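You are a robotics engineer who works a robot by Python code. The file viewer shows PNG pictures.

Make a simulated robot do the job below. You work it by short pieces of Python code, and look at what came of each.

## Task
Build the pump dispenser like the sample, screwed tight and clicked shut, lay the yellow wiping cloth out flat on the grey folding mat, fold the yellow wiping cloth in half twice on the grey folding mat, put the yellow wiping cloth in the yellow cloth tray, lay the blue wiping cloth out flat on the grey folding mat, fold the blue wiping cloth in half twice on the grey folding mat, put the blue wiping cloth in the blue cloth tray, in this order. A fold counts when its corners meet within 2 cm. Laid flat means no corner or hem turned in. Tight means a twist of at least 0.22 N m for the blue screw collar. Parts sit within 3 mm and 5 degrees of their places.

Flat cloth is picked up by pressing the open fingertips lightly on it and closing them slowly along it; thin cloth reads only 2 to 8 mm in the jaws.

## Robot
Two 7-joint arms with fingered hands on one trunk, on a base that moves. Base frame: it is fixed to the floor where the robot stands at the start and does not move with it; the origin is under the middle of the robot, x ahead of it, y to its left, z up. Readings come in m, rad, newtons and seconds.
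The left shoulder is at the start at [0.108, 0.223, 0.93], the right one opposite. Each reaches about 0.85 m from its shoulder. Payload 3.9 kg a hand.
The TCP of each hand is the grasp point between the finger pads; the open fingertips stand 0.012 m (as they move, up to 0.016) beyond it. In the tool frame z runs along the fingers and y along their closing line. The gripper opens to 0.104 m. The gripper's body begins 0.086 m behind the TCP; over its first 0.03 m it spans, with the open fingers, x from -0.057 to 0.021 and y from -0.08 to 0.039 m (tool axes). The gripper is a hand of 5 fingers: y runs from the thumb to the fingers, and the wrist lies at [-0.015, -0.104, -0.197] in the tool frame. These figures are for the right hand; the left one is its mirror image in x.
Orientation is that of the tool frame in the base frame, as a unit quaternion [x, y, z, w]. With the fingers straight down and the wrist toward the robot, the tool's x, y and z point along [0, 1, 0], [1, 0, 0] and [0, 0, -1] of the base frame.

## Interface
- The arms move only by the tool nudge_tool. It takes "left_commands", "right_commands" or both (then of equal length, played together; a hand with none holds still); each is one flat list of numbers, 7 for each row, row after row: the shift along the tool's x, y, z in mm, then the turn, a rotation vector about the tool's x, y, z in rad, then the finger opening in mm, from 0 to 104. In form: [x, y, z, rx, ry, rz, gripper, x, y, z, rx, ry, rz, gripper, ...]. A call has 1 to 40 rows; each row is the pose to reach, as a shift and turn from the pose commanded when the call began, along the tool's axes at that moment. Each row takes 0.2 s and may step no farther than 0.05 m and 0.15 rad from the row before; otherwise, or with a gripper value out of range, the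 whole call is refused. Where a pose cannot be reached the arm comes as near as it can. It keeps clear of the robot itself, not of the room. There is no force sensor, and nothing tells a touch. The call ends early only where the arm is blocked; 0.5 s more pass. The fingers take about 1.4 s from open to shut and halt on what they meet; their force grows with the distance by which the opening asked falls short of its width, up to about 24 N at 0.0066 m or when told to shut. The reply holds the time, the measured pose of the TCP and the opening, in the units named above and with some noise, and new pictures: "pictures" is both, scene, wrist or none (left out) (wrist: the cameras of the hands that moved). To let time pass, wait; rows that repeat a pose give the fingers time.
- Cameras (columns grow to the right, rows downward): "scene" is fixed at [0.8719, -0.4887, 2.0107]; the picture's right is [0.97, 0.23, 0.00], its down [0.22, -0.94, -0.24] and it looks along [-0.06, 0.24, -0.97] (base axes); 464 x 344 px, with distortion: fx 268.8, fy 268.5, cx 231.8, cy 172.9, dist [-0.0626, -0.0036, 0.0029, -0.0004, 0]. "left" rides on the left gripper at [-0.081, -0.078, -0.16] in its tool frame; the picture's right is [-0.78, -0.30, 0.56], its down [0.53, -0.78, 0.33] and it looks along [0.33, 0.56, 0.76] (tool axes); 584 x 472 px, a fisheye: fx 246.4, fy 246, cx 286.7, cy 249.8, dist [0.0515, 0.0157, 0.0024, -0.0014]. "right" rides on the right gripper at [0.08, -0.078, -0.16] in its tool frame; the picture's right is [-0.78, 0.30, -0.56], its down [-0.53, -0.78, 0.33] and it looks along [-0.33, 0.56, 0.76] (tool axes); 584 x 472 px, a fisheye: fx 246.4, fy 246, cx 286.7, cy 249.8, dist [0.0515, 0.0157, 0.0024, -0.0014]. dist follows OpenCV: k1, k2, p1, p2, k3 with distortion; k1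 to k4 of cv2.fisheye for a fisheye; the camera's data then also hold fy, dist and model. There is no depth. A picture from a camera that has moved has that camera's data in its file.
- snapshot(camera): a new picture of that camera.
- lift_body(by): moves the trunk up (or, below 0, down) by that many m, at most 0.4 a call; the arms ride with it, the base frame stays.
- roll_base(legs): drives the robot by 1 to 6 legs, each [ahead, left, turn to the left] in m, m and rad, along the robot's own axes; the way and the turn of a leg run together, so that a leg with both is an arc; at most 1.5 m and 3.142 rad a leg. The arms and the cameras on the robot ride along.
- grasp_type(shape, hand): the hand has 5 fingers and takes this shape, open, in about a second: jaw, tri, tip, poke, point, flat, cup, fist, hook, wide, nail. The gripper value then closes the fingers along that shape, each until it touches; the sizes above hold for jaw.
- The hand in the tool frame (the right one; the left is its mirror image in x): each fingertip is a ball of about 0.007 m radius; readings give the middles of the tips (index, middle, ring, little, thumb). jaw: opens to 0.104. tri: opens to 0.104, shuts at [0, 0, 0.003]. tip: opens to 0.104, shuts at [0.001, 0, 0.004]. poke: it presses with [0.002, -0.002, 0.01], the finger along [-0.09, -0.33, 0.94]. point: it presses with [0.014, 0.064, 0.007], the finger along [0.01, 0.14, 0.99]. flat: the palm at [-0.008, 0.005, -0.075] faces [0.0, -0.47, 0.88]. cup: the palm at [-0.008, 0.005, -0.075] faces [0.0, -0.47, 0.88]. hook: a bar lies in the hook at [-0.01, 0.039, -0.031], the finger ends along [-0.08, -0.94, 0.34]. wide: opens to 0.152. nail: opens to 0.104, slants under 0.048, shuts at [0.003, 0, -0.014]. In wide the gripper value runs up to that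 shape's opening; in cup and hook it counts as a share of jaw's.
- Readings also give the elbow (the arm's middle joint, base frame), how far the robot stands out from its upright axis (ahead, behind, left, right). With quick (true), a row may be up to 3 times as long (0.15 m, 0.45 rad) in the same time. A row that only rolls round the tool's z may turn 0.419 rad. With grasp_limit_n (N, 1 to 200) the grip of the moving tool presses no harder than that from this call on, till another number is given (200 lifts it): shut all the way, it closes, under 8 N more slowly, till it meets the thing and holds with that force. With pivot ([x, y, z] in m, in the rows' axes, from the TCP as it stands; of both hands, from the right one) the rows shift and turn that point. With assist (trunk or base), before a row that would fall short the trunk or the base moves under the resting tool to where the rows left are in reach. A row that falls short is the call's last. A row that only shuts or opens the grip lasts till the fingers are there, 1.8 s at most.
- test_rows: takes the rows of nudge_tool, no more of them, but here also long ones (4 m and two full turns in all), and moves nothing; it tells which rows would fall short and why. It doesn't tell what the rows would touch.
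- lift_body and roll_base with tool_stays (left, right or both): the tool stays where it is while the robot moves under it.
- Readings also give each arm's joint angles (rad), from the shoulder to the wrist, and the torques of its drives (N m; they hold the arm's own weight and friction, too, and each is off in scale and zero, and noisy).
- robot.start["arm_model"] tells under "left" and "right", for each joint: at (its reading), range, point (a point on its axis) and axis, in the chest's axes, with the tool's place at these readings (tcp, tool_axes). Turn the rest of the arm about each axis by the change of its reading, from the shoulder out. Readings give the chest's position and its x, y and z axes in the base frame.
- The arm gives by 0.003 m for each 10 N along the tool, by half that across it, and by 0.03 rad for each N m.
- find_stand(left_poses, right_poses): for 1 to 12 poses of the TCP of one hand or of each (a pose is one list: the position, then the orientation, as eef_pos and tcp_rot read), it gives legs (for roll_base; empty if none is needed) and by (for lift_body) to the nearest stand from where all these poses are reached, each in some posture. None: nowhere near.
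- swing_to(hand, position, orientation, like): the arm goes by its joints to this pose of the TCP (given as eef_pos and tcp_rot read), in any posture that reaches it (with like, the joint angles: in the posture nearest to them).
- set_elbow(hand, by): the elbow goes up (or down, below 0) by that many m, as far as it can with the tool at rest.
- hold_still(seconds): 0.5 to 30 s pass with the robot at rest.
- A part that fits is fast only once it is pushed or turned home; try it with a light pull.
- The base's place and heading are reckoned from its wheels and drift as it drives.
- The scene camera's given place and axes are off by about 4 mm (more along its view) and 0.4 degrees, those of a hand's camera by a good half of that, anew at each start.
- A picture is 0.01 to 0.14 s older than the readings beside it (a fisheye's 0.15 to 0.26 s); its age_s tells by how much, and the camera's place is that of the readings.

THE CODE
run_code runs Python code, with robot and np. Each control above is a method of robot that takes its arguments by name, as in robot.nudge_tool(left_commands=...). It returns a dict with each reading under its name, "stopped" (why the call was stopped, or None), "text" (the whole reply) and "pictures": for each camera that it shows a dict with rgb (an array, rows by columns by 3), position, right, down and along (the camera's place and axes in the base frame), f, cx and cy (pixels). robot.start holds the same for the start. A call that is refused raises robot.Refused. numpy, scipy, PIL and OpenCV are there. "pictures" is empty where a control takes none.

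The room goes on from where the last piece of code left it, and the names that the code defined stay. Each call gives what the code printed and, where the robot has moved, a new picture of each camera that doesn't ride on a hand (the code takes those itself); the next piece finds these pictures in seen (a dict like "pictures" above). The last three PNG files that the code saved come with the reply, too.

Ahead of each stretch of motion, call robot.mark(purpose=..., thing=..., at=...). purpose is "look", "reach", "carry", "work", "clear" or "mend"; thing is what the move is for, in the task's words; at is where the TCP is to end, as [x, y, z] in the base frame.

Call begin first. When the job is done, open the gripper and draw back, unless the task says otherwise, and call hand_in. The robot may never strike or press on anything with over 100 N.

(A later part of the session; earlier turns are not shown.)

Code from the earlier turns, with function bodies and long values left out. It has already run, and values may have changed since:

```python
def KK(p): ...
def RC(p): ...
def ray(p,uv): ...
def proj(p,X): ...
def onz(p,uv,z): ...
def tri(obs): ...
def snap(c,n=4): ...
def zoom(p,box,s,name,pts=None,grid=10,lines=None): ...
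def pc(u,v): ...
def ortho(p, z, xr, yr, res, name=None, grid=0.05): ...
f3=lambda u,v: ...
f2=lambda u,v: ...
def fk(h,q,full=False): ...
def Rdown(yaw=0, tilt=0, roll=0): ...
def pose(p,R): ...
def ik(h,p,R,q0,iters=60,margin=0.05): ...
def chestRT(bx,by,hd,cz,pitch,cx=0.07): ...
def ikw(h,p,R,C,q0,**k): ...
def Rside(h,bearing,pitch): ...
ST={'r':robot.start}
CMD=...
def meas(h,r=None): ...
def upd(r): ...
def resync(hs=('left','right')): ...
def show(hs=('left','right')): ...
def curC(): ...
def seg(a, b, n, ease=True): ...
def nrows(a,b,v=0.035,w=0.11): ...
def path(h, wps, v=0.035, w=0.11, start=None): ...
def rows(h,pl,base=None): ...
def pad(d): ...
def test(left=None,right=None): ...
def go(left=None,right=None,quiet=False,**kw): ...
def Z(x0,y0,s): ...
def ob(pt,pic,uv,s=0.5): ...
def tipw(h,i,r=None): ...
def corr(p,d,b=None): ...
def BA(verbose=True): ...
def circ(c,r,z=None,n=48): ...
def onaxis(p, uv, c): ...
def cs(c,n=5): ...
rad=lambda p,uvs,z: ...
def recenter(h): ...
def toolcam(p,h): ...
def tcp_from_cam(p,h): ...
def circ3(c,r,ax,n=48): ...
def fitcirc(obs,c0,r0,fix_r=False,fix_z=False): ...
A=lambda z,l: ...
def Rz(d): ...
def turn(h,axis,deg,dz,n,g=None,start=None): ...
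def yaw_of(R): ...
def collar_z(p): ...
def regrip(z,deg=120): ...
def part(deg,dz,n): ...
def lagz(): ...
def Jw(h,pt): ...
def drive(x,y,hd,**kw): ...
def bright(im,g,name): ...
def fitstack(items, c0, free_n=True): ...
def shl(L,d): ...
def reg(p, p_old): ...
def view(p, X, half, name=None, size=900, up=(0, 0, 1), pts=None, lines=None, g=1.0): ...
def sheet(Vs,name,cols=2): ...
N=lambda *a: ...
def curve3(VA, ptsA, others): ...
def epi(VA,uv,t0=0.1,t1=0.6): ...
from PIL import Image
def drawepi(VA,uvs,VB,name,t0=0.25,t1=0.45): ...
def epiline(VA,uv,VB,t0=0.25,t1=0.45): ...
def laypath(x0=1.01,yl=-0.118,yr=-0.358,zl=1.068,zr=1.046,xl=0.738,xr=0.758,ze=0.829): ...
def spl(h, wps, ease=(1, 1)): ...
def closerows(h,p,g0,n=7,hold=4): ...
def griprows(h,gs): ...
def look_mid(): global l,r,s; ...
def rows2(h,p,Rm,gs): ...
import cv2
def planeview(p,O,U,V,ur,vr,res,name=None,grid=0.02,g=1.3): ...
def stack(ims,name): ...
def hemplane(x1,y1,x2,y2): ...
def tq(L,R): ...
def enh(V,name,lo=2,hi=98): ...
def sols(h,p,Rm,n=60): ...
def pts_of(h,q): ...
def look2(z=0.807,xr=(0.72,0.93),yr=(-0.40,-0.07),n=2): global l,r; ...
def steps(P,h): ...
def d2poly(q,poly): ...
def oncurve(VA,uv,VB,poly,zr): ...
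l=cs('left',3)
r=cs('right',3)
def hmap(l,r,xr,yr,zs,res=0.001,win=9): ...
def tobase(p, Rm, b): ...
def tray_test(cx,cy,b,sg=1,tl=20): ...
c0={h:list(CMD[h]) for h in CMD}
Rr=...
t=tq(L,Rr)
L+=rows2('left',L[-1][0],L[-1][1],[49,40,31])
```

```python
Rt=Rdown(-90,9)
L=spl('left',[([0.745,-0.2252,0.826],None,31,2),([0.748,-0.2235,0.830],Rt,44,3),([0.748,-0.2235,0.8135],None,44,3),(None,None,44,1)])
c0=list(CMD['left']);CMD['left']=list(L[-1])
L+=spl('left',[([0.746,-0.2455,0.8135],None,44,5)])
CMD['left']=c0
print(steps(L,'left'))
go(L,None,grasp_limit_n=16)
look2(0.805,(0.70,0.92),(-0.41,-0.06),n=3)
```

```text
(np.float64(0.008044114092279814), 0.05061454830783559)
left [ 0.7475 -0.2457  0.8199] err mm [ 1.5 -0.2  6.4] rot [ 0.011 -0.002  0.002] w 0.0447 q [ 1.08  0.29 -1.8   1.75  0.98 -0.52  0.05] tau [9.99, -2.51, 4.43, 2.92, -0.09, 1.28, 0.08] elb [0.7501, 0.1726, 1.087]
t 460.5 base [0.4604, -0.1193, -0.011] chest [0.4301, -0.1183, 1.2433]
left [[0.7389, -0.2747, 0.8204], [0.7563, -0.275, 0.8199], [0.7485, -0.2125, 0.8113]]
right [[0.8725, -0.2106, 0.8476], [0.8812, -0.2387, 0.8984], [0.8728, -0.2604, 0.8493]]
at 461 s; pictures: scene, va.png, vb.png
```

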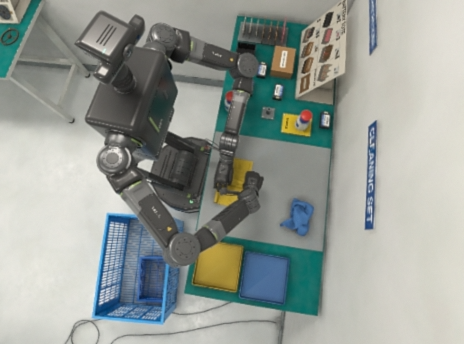

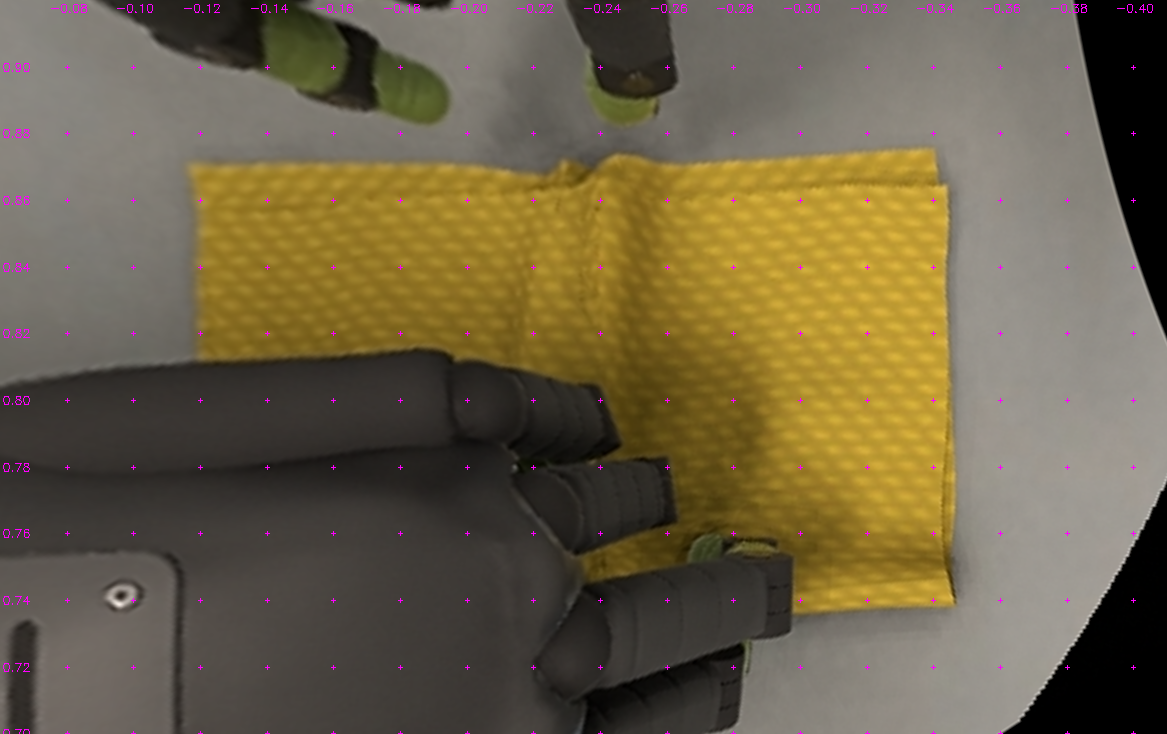

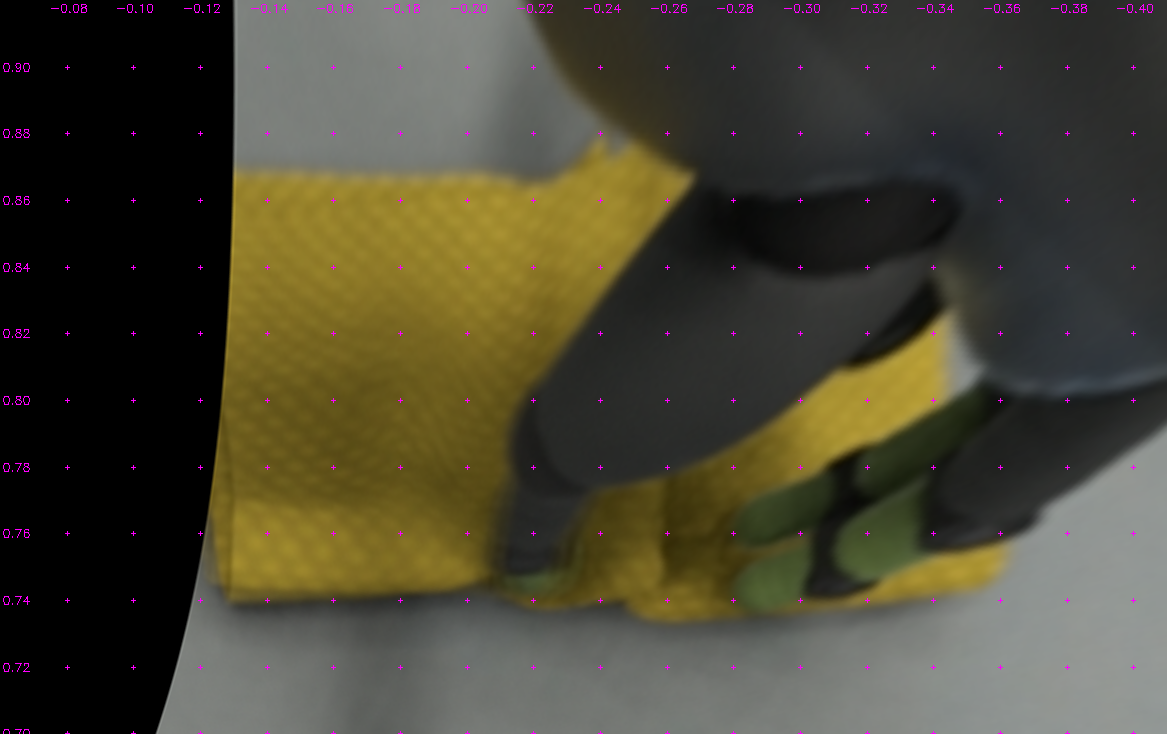

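```python
def anch(thumb,Rm,g): return np.array(thumb)-Rm@np.array([0,-(g/2000+0.0075),0.0033])
th0=np.array(CMD['left'][0])+CMD['left'][1]@np.array([0,-0.0295,0.0033]);print('thumb cmd',th0)
th=th0+[0,-0.007,0.0015]
L=[]
for f,(t,g) in zip((0.5,1,1,1,1,1,1,1),((9,44),(9,44),(9,38),(8,32),(6,26),(3,20),(0,14),(0,14))):
    Rm=Rdown(-90,t);L.append([anch(th0+(th-th0)*f,Rm,g),Rm,g])
print([np.round(p[0],4) for p in L])
Rr=spl('right',[([0.860,-0.2335,0.836],Rdown(90,0),19,4),([0.858,-0.2335,0.8135],None,19,4)])
go(L,Rr,grasp_limit_n=16)
look2(0.805,(0.70,0.92),(-0.41,-0.06),n=3)
V1=view(r,[0.855,-0.235,0.815],0.05,size=750,g=1.2);V2=view(l,[0.75,-0.235,0.815],0.05,size=750,g=1.7)
sheet([V1,V2],'vc.png')
```

```text
thumb cmd [ 0.746  -0.2169  0.8056]
[array([ 0.746 , -0.249 ,  0.8142]), array([ 0.746 , -0.2525,  0.815 ]), array([ 0.746 , -0.2495,  0.8145]), array([ 0.746 , -0.2467,  0.8137]), array([ 0.746 , -0.2439,  0.8126]), array([ 0.746 , -0.2412,  0.8113]), array([ 0.746 , -0.2384,  0.8104]), array([ 0.746 , -0.2384,  0.8104])]
left [ 0.7471 -0.2416  0.8128] err mm [ 1.1 -3.2  2.4] rot [-0.002 -0.    -0.002] w 0.0141 q [ 1.13  0.22 -1.84  1.72  1.   -0.66  0.1 ] tau [13.03, -1.06, 6.11, 2.95, 0.0, 0.64, 0.07] elb [0.7613, 0.1526, 1.0989]
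right [ 0.8584 -0.2317  0.8155] err mm [0.4 1.8 2. ] rot [-0.002  0.002  0.   ] w 0.0194 q [ 1.32  0.71 -1.94  1.61  1.96 -0.58 -1.03] tau [13.44, 2.22, 6.29, 0.98, 0.3, 0.42, 0.02] elb [0.719, -0.5448, 1.1698]
t 463.1 base [0.4604, -0.1194, -0.011] chest [0.4306, -0.12, 1.243]
left [[0.7391, -0.2513, 0.8111], [0.7552, -0.2517, 0.8104], [0.7454, -0.2385, 0.8143]]
right [[0.8589, -0.2157, 0.8112], [0.8671, -0.2352, 0.8624], [0.8583, -0.2487, 0.8127]]
at 463 s; pictures: scene, va.png, vb.png, vc.png
```

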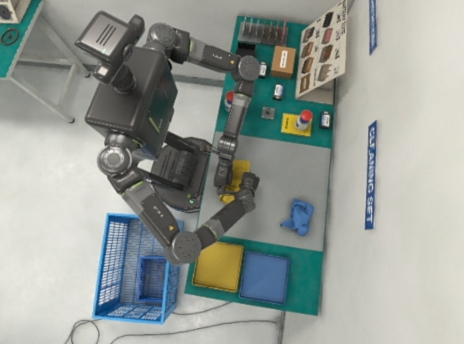

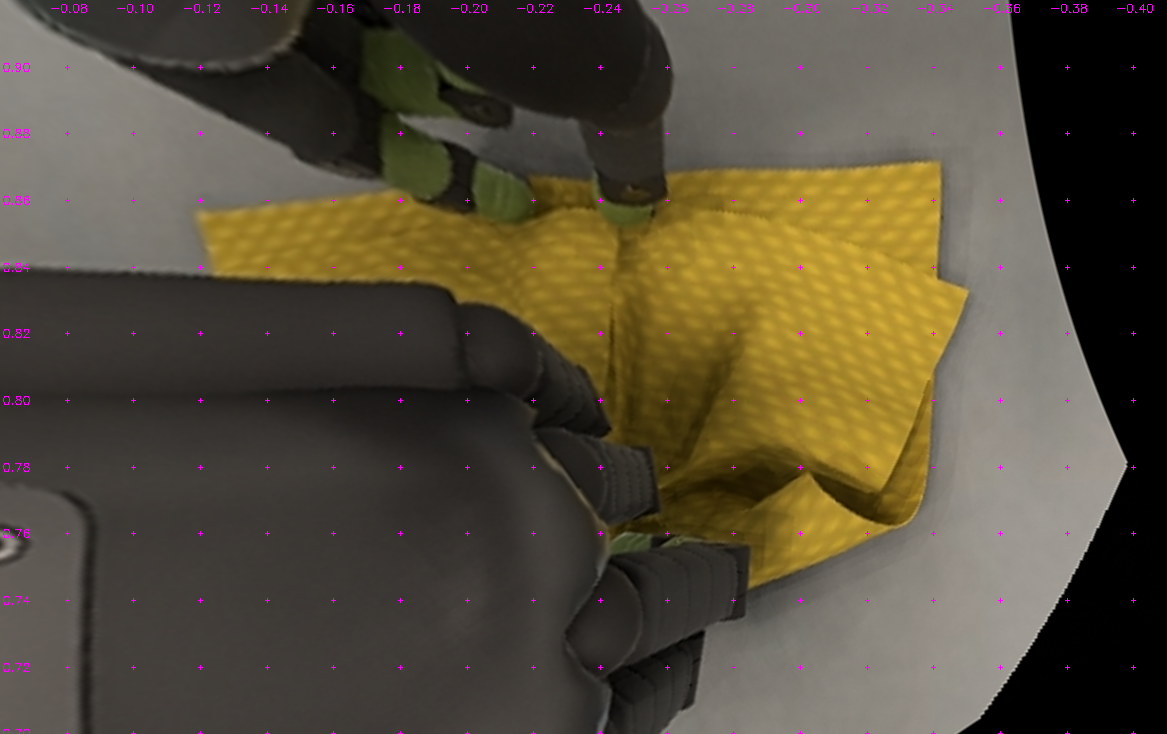

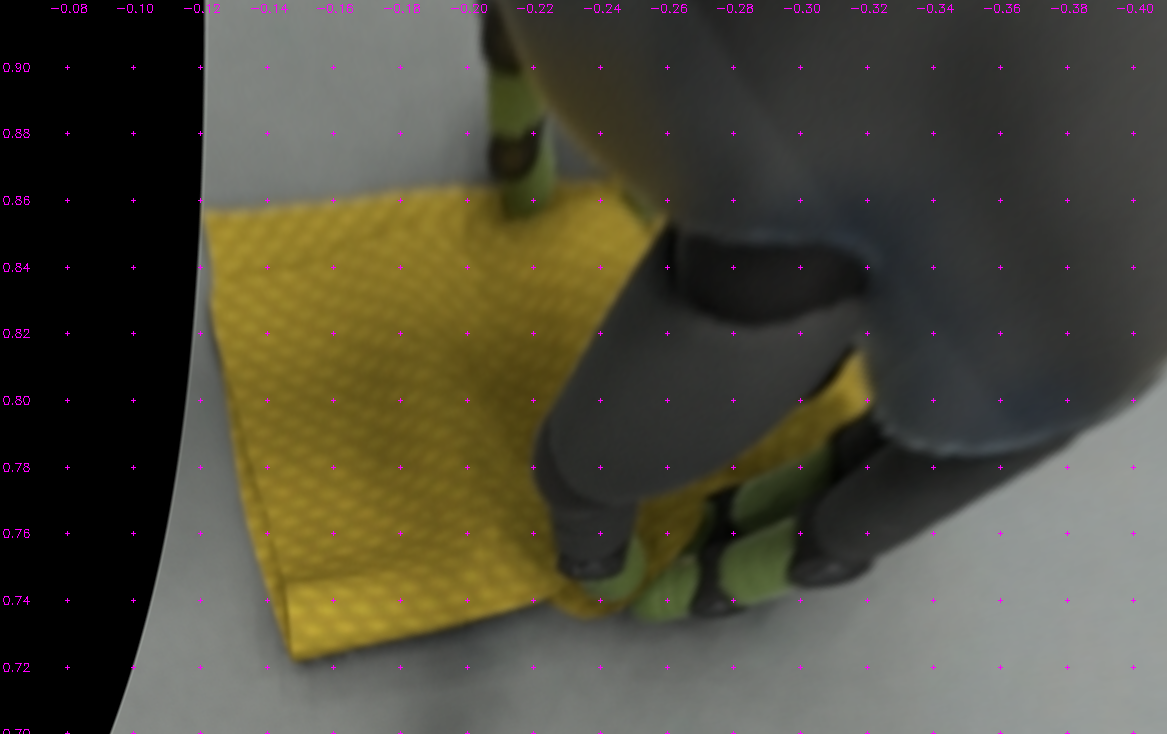

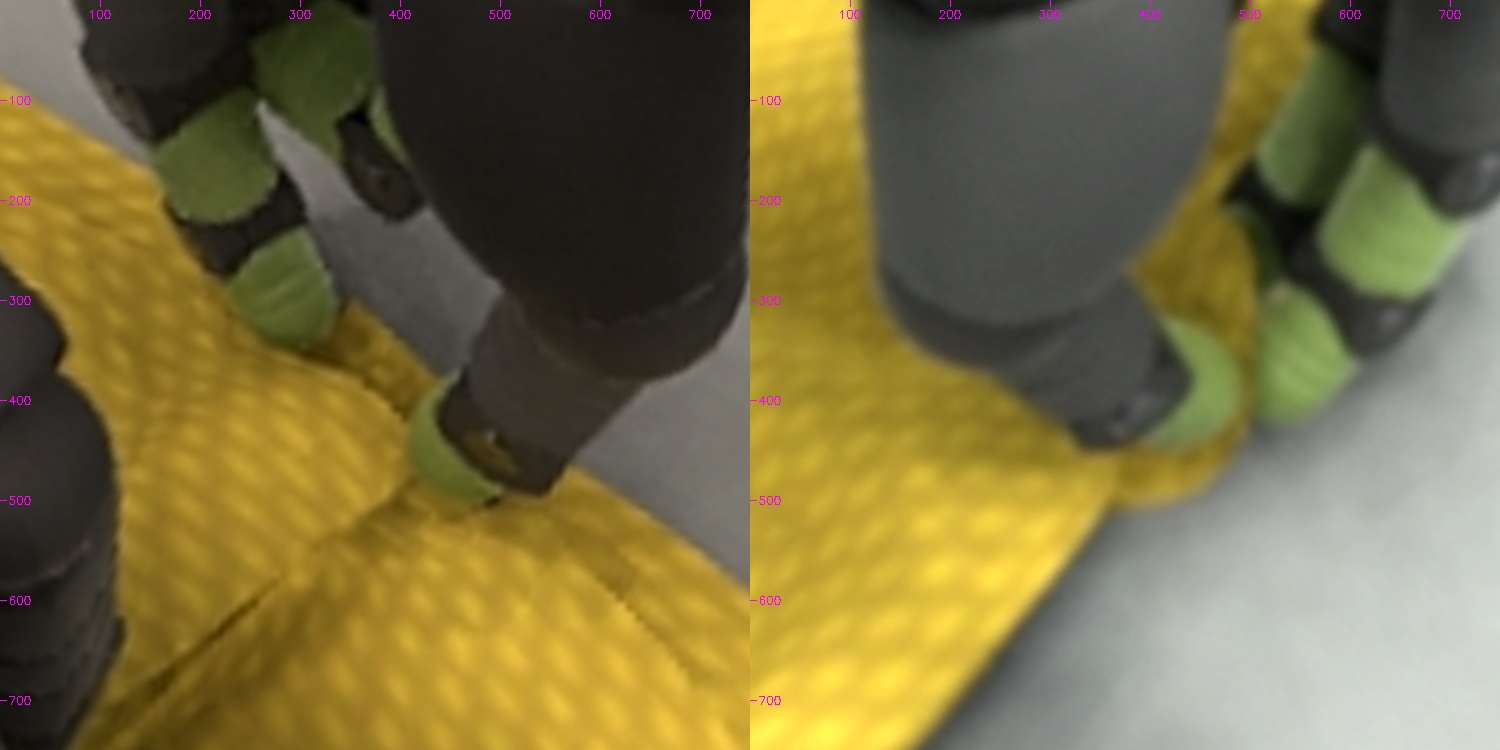

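```python
robot.mark(purpose='mend',thing='yellow wiping cloth',at=[0.746,-0.24,0.811])
L=[[np.array([0.746,y,0.8095]),Rdown(-90,0),g] for y,g in ((-0.239,20),(-0.2395,27),(-0.240,34),(-0.2405,41),(-0.241,48),(-0.2415,55),(-0.242,55))]
c0=list(CMD['left']);CMD['left']=list(L[-1])
L+=spl('left',[([0.746,-0.24,0.832],None,55,2),([0.775,-0.165,0.858],None,30,5),([0.835,-0.136,0.848],Rdown(-90),6,4)])
CMD['left']=c0
Rr=spl('right',[(None,None,19,7),([0.86,-0.2335,0.836],None,19,2),([0.858,-0.29,0.858],None,12,5),([0.845,-0.322,0.848],Rdown(90),6,4)])
print(steps(L,'left'),steps(Rr,'right'));t=tq(L,Rr);print(t)
if t.startswith('every'):
    go(L,Rr,grasp_limit_n=16)
    look2(0.805,(0.70,0.92),(-0.41,-0.06),n=3)
    s=cs('scene',4);ortho(s,0.805,(0.68,0.96),(-0.43,-0.04),0.0005,'vc.png',grid=0.02)
```

```text
(np.float64(0.02138156850984167), 0.0) (np.float64(0.015299209504067563), 0.0)
every row is in reach
left [ 0.8366 -0.1393  0.8493] err mm [ 1.6 -3.3  1.3] rot [-0.002 -0.    -0.002] w 0.0087 q [ 1.27  0.48 -1.81  1.69  1.51 -0.62 -0.43] tau [13.88, 0.07, 7.09, 2.31, 0.25, 0.74, 0.06] elb [0.76, 0.2376, 1.1525]
right [ 0.8455 -0.3209  0.8482] err mm [0.5 1.1 0.2] rot [0.    0.002 0.   ] w 0.0067 q [ 1.35  0.96 -1.9   1.7   2.05 -0.71 -1.22] tau [12.48, 2.91, 6.73, 1.85, 0.39, 0.39, 0.1] elb [0.6615, -0.603, 1.1931]
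t 468.0 base [0.4604, -0.1194, -0.011] chest [0.4319, -0.1203, 1.2455]
left [[0.8284, -0.1478, 0.8456], [0.845, -0.1491, 0.8465], [0.8375, -0.128, 0.8471]]
right [[0.8441, -0.3117, 0.8441], [0.8542, -0.3245, 0.8951], [0.8454, -0.3309, 0.8451]]
at 468 s; pictures: scene, va.png, vb.png, vc.png
```

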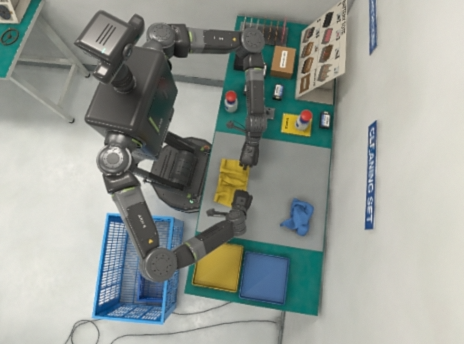

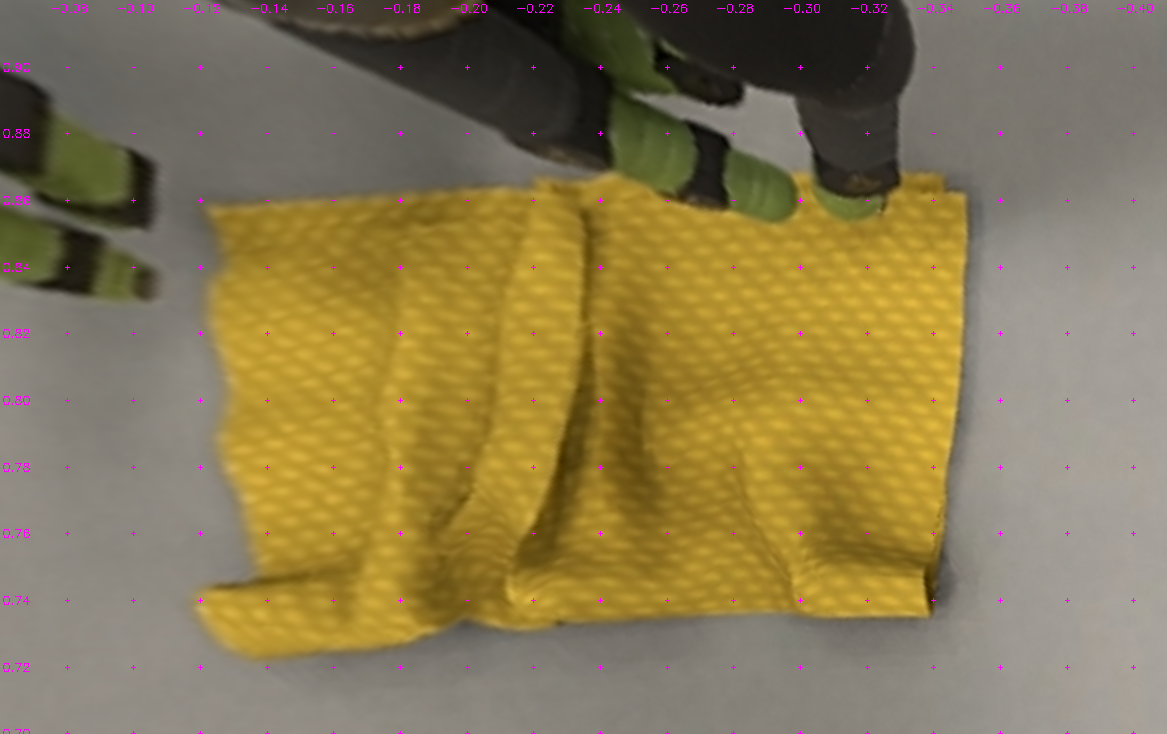

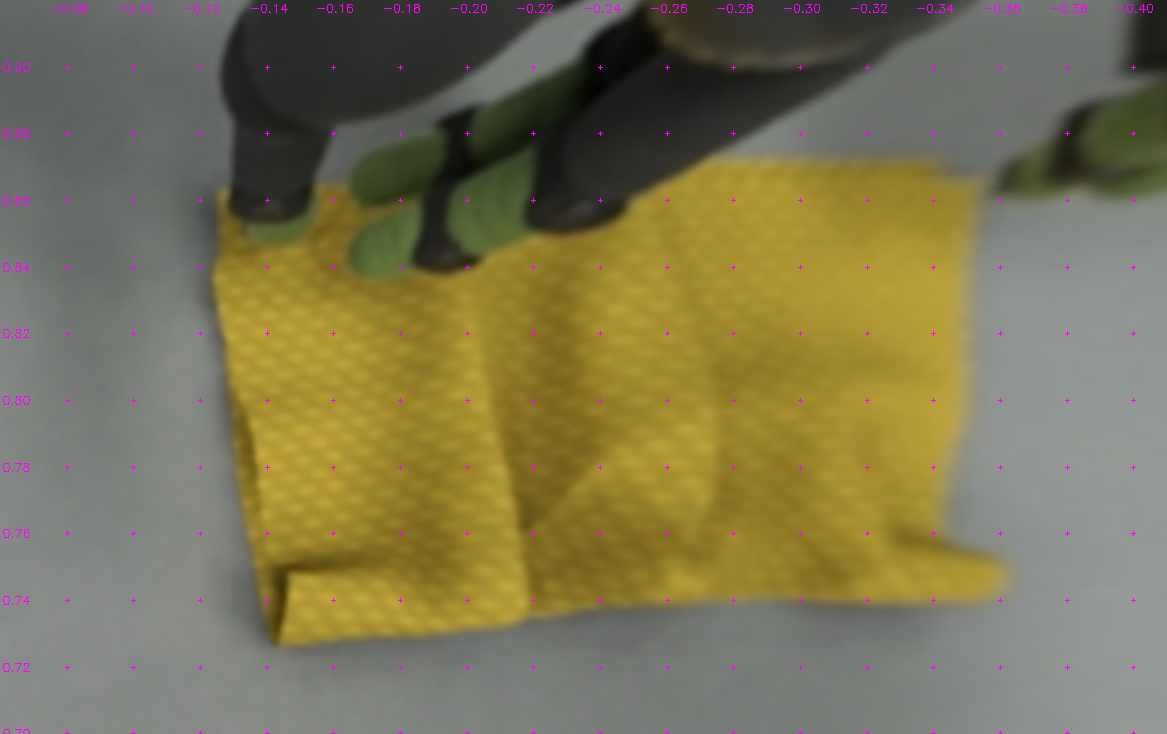

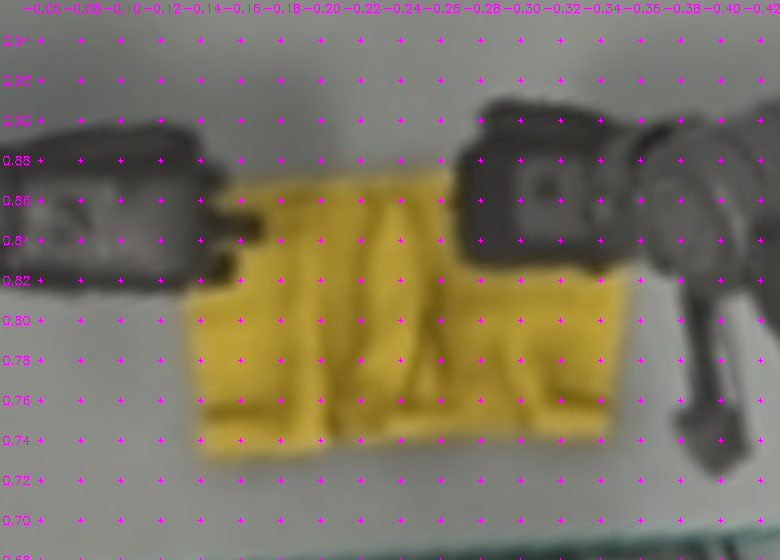

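```python
upd(robot.grasp_type(shape='tri',hand='right'));CMD['right'][2]=104
L=spl('left',[([0.816,-0.140,0.832],None,6,3),([0.816,-0.140,0.8105],None,6,3),(None,None,6,1),([0.8385,-0.138,0.8105],None,6,5),([0.839,-0.138,0.834],None,6,2)])
Rr=spl('right',[([0.89,-0.31,0.875],Rdown(85,0,22),80,6),([0.945,-0.25,0.885],Rdown(80,0,55),70,8)])
print(steps(L,'left'),steps(Rr,'right'));t=tq(L,Rr);print(t)
if t.startswith('every'):
    go(L,Rr)
    look2(0.805,(0.70,0.92),(-0.41,-0.06),n=3)
    V1=view(r,[0.86,-0.235,0.81],0.06,size=900,g=1.2,name='vc.png')
```

```text
(np.float64(0.01288385168400978), 0.0) (np.float64(0.012720405997601821), 0.07279381034961542)
right hand would fall short: row 12, 13, 14 (row 12: the arm is stretched; short by 0.012 m and 0.07 rad; the last pose is in reach with the trunk moved by -0.2 m; with assist the robot looks for a place from which the rows are in reach)
at 469 s; pictures: scene
```

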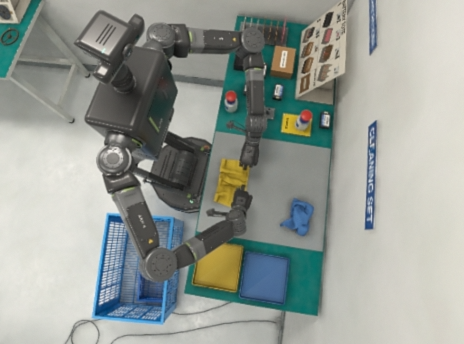

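```python
C=curC();q=np.array(ST['r']['right_joint angles']);print('shoulder',C[0]@fk('right',q,True)[2][1]+C[1])
for p,yaw,ro in (((0.91,-0.26,0.885),80,50),((0.91,-0.26,0.90),70,55),((0.83,-0.23,0.90),80,60),((0.83,-0.23,0.92),70,65),((0.80,-0.23,0.92),80,75)):
    Rr=spl('right',[([0.88,-0.31,0.875],Rdown(85,0,22),80,6),(p,Rdown(yaw,0,ro),70,8)])
    print(p,yaw,ro,tq(None,Rr)[:150])
```

```text
shoulder [ 0.4678 -0.3432  1.2452]
(0.91, -0.26, 0.885) 80 50 every row is in reach
(0.91, -0.26, 0.9) 70 55 every row is in reach
(0.83, -0.23, 0.9) 80 60 every row is in reach
(0.83, -0.23, 0.92) 70 65 every row is in reach
(0.8, -0.23, 0.92) 80 75 every row is in reach
at 469 s; pictures: scene
```

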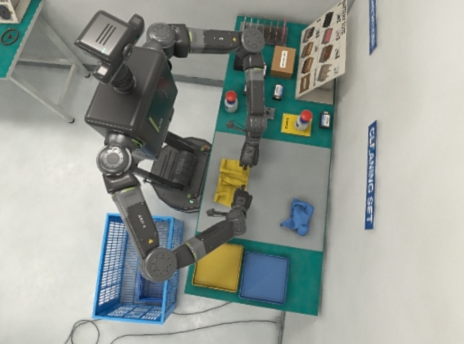

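```python
Rr=spl('right',[([0.88,-0.31,0.875],Rdown(85,0,22),80,6),([0.912,-0.258,0.885],Rdown(80,0,50),70,8)])
print(steps(L,'left'),steps(Rr,'right'));t=tq(L,Rr);print(t)
if t.startswith('every'):
    go(L,Rr)
    look2(0.805,(0.70,0.92),(-0.41,-0.06),n=3)
    V1=view(r,[0.86,-0.235,0.81],0.06,size=900,g=1.2,name='vc.png')
```

```text
(np.float64(0.01288385168400978), 0.0) (np.float64(0.009634614134676615), 0.06560751547358278)
every row is in reach
left [ 0.8379 -0.1391  0.8355] err mm [-1.1 -1.1  1.5] rot [-0.002 -0.    -0.002] w 0.0056 q [ 1.26  0.47 -1.83  1.66  1.52 -0.6  -0.45] tau [14.92, 0.11, 7.08, 2.07, 0.27, 0.7, 0.07] elb [0.7584, 0.2308, 1.1451]
right [ 0.9099 -0.2581  0.8863] err mm [-2.1 -0.1  1.3] rot [ 0.001  0.002 -0.003] w 0.0723 q [ 1.18  0.09 -1.61  0.04  2.41 -1.87 -1.18] tau [19.68, 1.37, 2.42, -0.27, 0.83, -0.6, 0.07] elb [0.7707, -0.3494, 1.1176]
t 472.5 base [0.4604, -0.1194, -0.011] chest [0.4316, -0.1204, 1.2426]
left [[0.8298, -0.1487, 0.8307], [0.8472, -0.1492, 0.8318], [0.8375, -0.1272, 0.8324]]
right [[0.9093, -0.2148, 0.8896], [0.9202, -0.2173, 0.8764], [0.8995, -0.2999, 0.8848]]
at 473 s; pictures: scene, va.png, vb.png, vc.png
```

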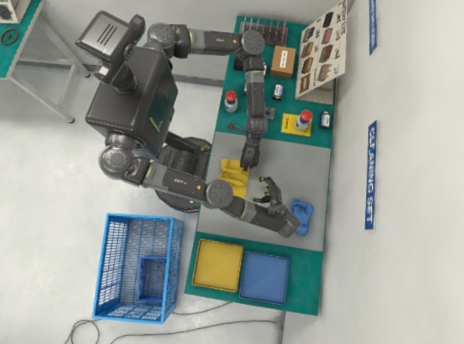

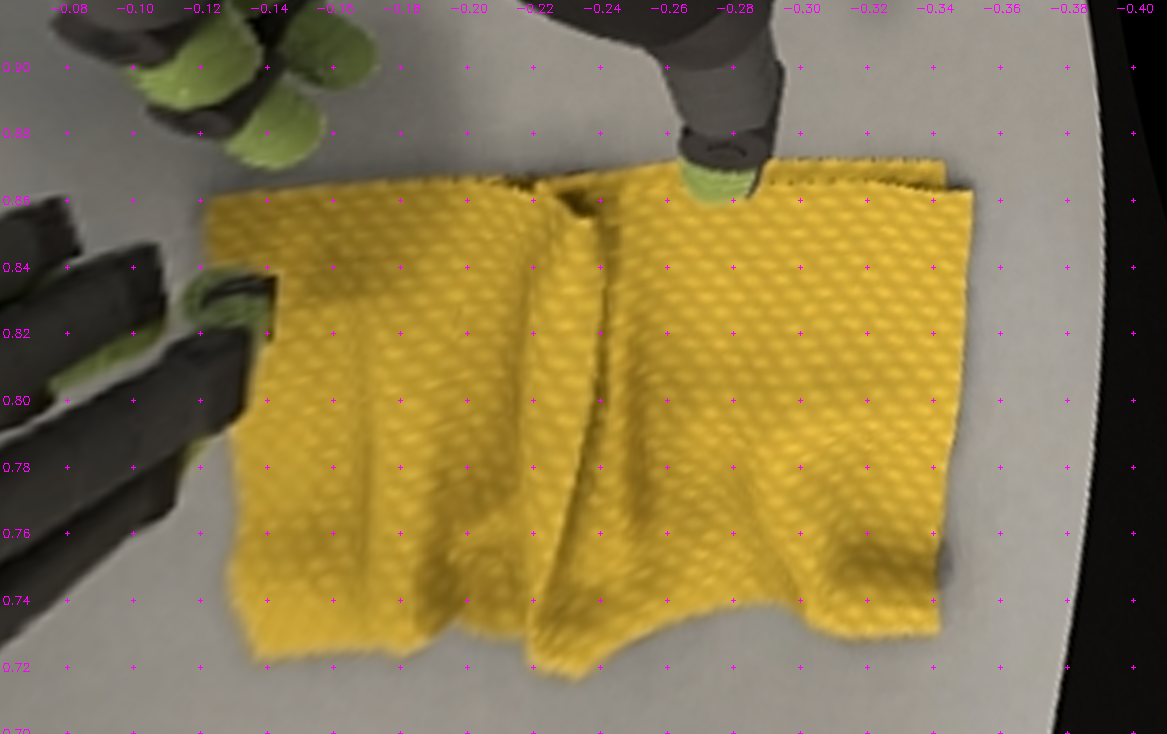

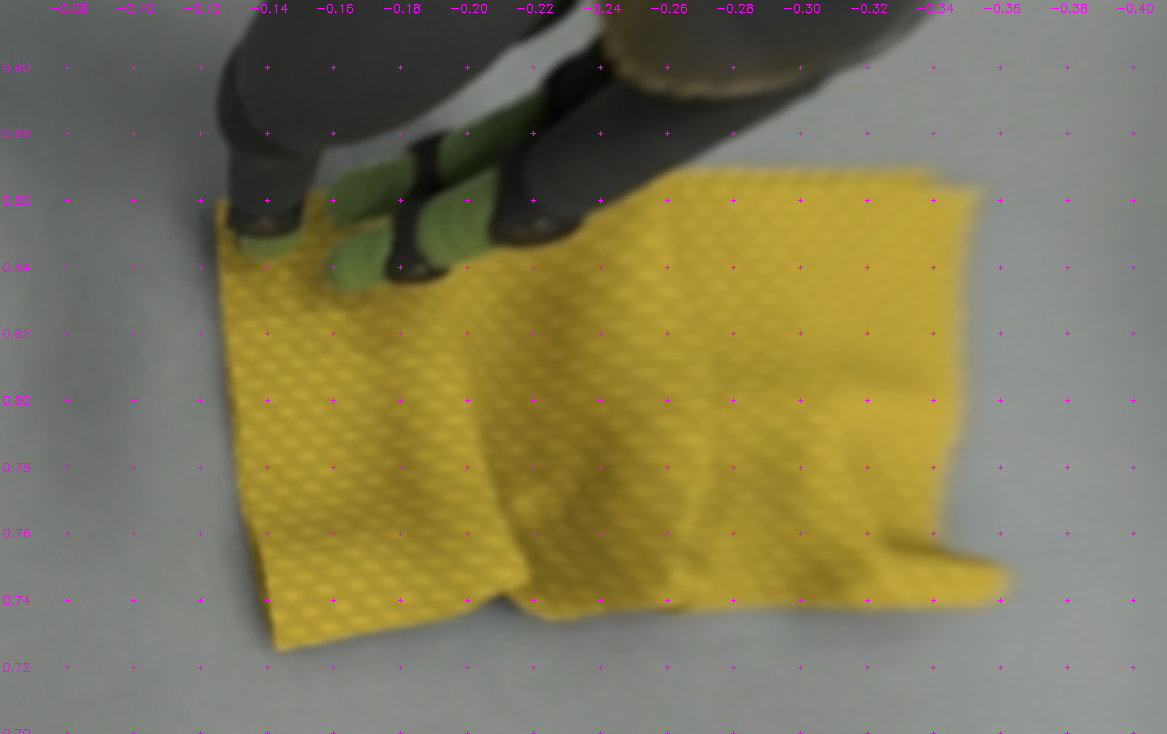

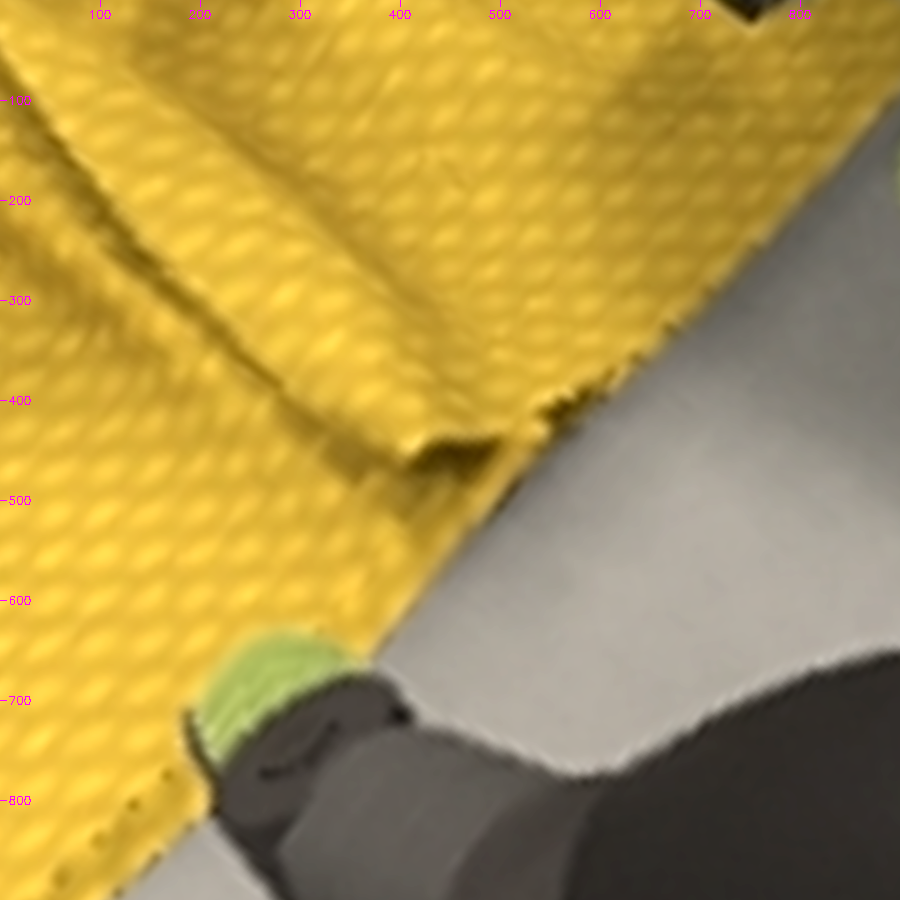

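```python
V1=view(r,[0.745,-0.235,0.815],0.125,size=1100,g=1.2,up=(-1,0,0));V2=view(l,[0.745,-0.235,0.815],0.125,size=1100,g=1.7,up=(1,0,0))
V1['rgb']=V1['rgb'];Image.fromarray(V1['rgb'][250:850]).save('va.png');Image.fromarray(V2['rgb'][250:850]).save('vb.png')
s=cs('scene',6);ortho(s,0.805,(0.68,0.92),(-0.39,-0.09),0.0003,'vc.png',grid=0.02)
print(l['position'],r['position'])
```

```text
[ 0.7586 -0.0639  0.9946] [ 0.967  -0.3476  1.0509]
at 473 s; pictures: va.png, vb.png, vc.png
```

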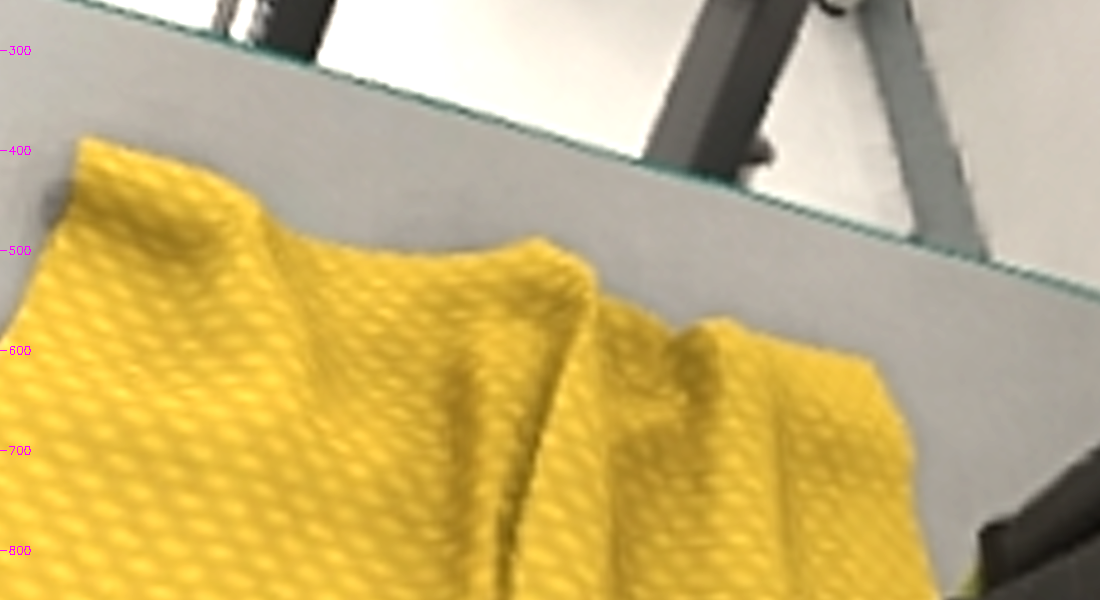

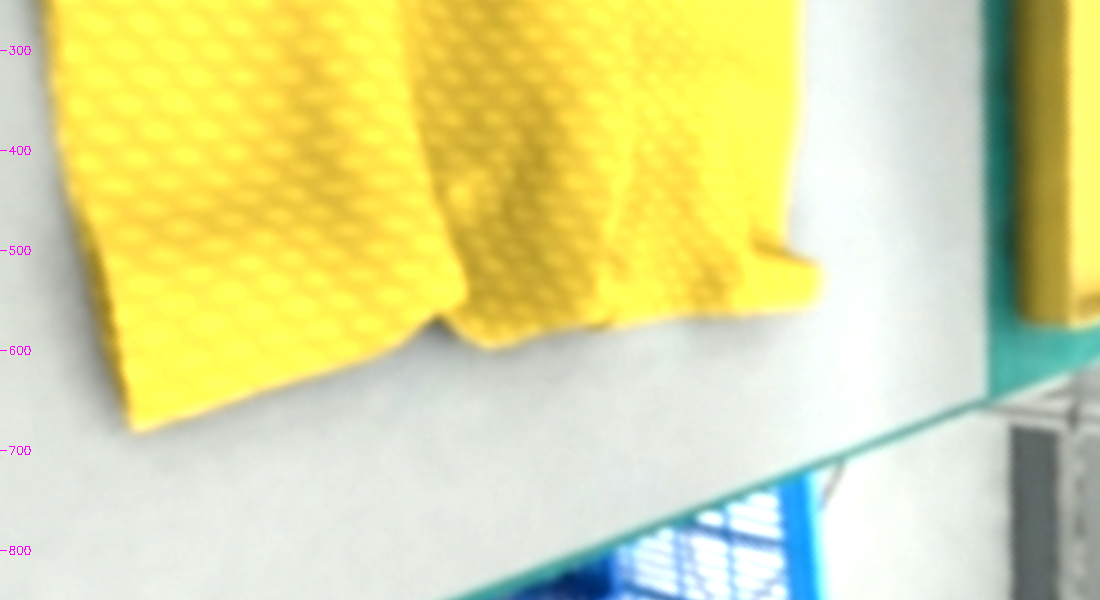

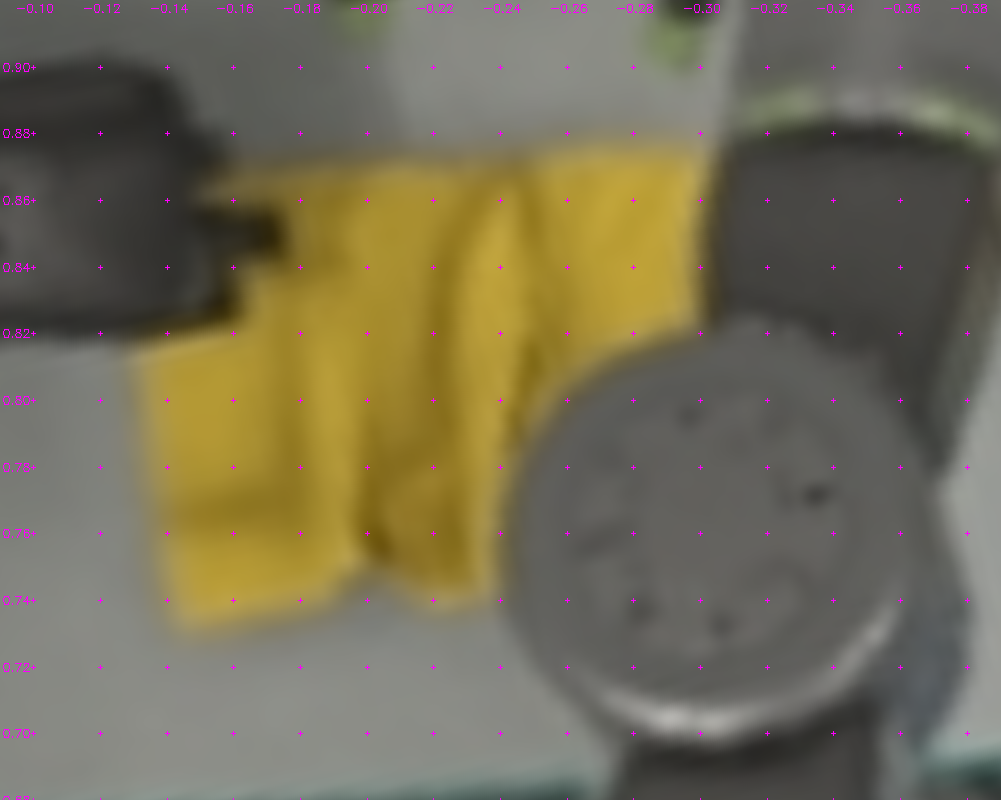

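```python
for nm,a,b in (('A',(870,610),(135,680)),('ridge',(720,568),(465,545)),('valley',(660,575),(490,598)),('hump1',(595,530),(600,520)),('hump2',(540,490),(605,570)),('B',(80,388),(820,530))):
    X,e=tri([(V1,a),(V2,b)]);print(nm,X,np.round(e,1).tolist())
zs=np.arange(0.799,0.845,0.0005)
H,Cc=hmap(l,r,(0.70,0.92),(-0.39,-0.09),zs,win=12)
im=cv2.applyColorMap(np.clip((H-0.799)/0.046*255,0,255).astype(np.uint8),cv2.COLORMAP_JET)[...,::-1].copy();im[Cc<0.4]//=4
Image.fromarray(im).resize((1000,733),Image.NEAREST).save('va.png')
```

```text
A [ 0.7262 -0.1409  0.8095] [[-0.5, -1.5], [-1.6, -1.9]]
ridge [ 0.7479 -0.1988  0.829 ] [[0.0, 0.1], [0.1, 0.1]]
valley [ 0.7399 -0.2095  0.8189] [[-4.1, -21.0], [-15.3, -18.4]]
hump1 [ 0.7522 -0.2327  0.8329] [[0.0, 0.1], [0.0, 0.0]]
hump2 [ 0.7399 -0.2425  0.826 ] [[0.7, 4.4], [3.0, 3.2]]
B [ 0.746  -0.3418  0.8188] [[0.8, 7.2], [3.7, 3.4]]
at 473 s; pictures: va.png
```

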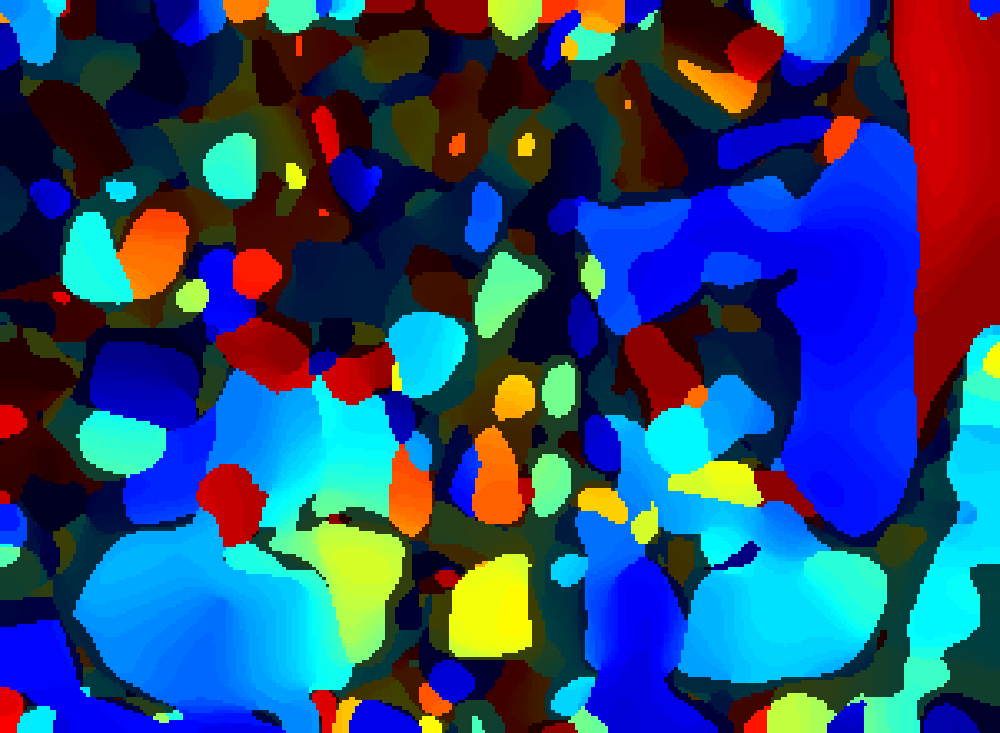

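```python
robot.mark(purpose='reach',thing='yellow wiping cloth',at=[0.748,-0.235,0.825])
L=spl('left',[([0.80,-0.165,0.868],None,20,4),([0.749,-0.231,0.866],Rdown(-90),32,6),([0.748,-0.2315,0.8235],None,32,5)])
Rr=spl('right',[([0.87,-0.35,0.91],Rdown(50,0,52),70,6),([0.81,-0.385,0.94],Rside('right',90,20),70,9)])
print(steps(L,'left'),steps(Rr,'right'));t=tq(L,Rr);print(t)
if t.startswith('every'):
    go(L,Rr)
    l=cs('left',3);r=cs('right',3)
    V1=view(r,[0.76,-0.235,0.815],0.10,size=750,g=1.2);V2=view(l,[0.748,-0.235,0.815],0.07,size=750,g=1.6)
    sheet([V1,V2],'va.png')
```

```text
(np.float64(0.018288195395832593), 0.0) (np.float64(0.021808556588112177), 0.1026732351103649)
every row is in reach
left [ 0.7462 -0.2363  0.8256] err mm [-1.8 -4.8  2.1] rot [-0.002 -0.002 -0.002] w 0.032 q [ 1.17  0.24 -1.85  1.76  1.01 -0.66  0.13] tau [12.44, -0.66, 6.74, 3.45, -0.15, 0.86, 0.18] elb [0.7654, 0.1621, 1.1113]
right [ 0.8086 -0.384   0.9397] err mm [-1.4  1.  -0.3] rot [-0.003 -0.    -0.002] w 0.0723 q [-0.33  1.25 -0.25  1.84  2.88 -0.52 -0.65] tau [5.67, 11.55, 6.62, 3.42, 0.39, -0.38, -0.02] elb [0.45, -0.654, 1.1344]
t 476.2 base [0.4604, -0.1194, -0.011] chest [0.43, -0.1212, 1.2429]
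at 476 s; pictures: scene, va.png
```

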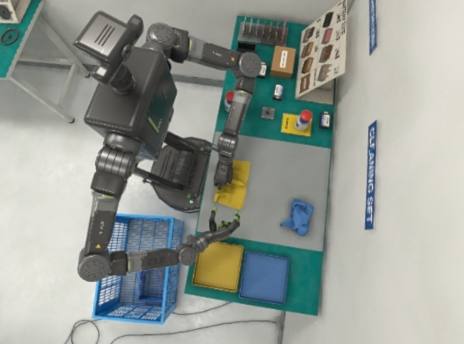

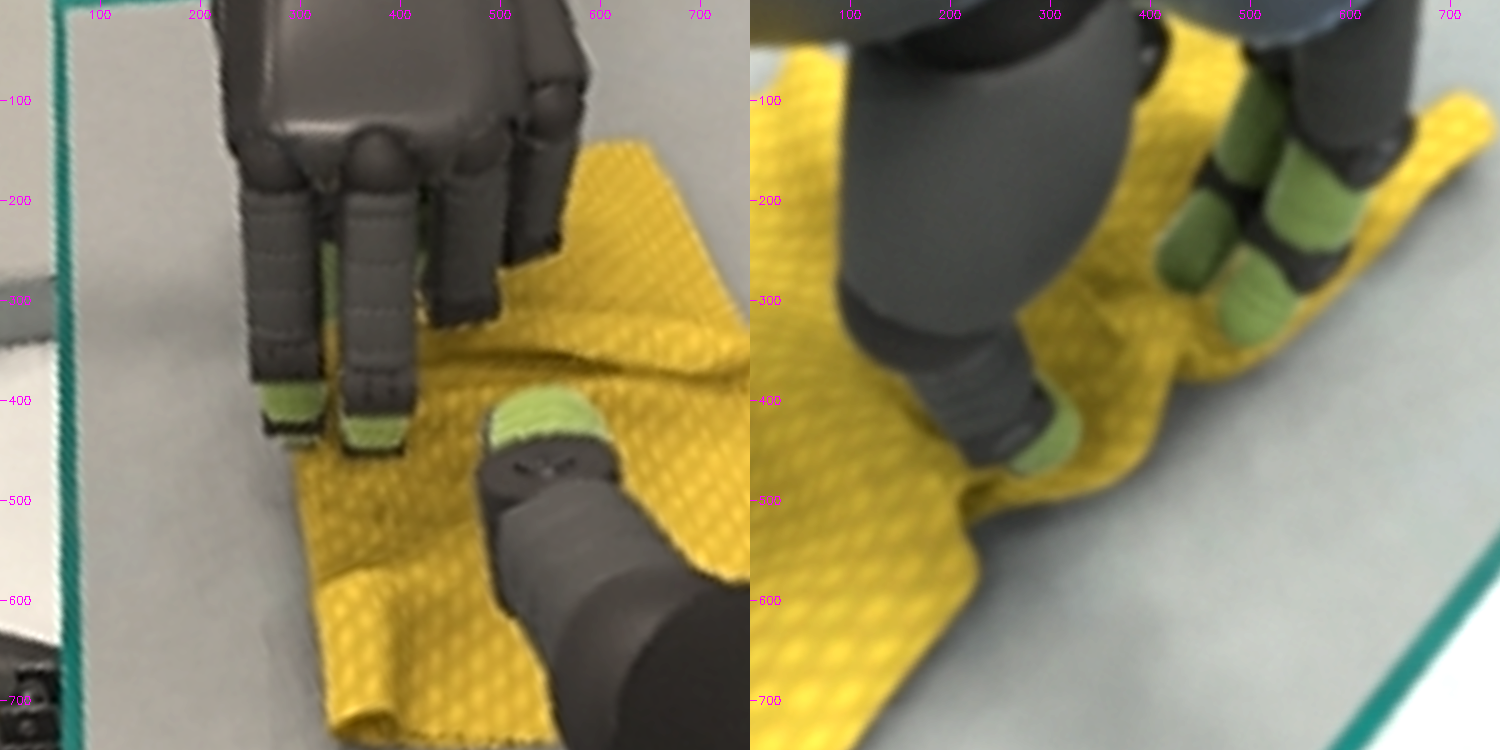

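```python
L=spl('left',[([0.7495,-0.2315,0.821],None,32,1)])
L+=rows2('left',L[-1][0],L[-1][1],[0])
go(L,None,grasp_limit_n=9)
robot.mark(purpose='work',thing='yellow wiping cloth',at=[0.81,-0.20,1.04])
L=spl('left',[([0.755,-0.231,0.86],None,0,4)])
go(L,None)
l=cs('left',2);r=cs('right',2)
V1=view(r,[0.76,-0.235,0.83],0.10,size=750,g=1.2);V2=view(l,[0.748,-0.235,0.83],0.09,size=750,g=1.6)
sheet([V1,V2],'va.png')
```

```text
left [ 0.7488 -0.235   0.8226] err mm [-0.7 -3.5  1.6] rot [-0.002 -0.002 -0.002] w 0.0001 q [ 1.17  0.24 -1.85  1.75  1.02 -0.65  0.12] tau [13.24, -0.74, 6.46, 3.39, -0.06, 0.87, 0.12] elb [0.7657, 0.1617, 1.1094]
t 477.7 base [0.4604, -0.1194, -0.011] chest [0.4302, -0.1212, 1.2429]
left [ 0.7549 -0.2343  0.8636] err mm [-0.1 -3.3  3.6] rot [-0.002 -0.002 -0.002] w 0.0 q [ 1.25  0.26 -1.82  1.82  1.09 -0.7   0.13] tau [13.73, -0.66, 6.92, 2.74, 0.03, 0.94, 0.07] elb [0.7749, 0.1649, 1.1378]
t 479.1 base [0.4604, -0.1194, -0.011] chest [0.4303, -0.1212, 1.2425]
at 479 s; pictures: scene, va.png
```

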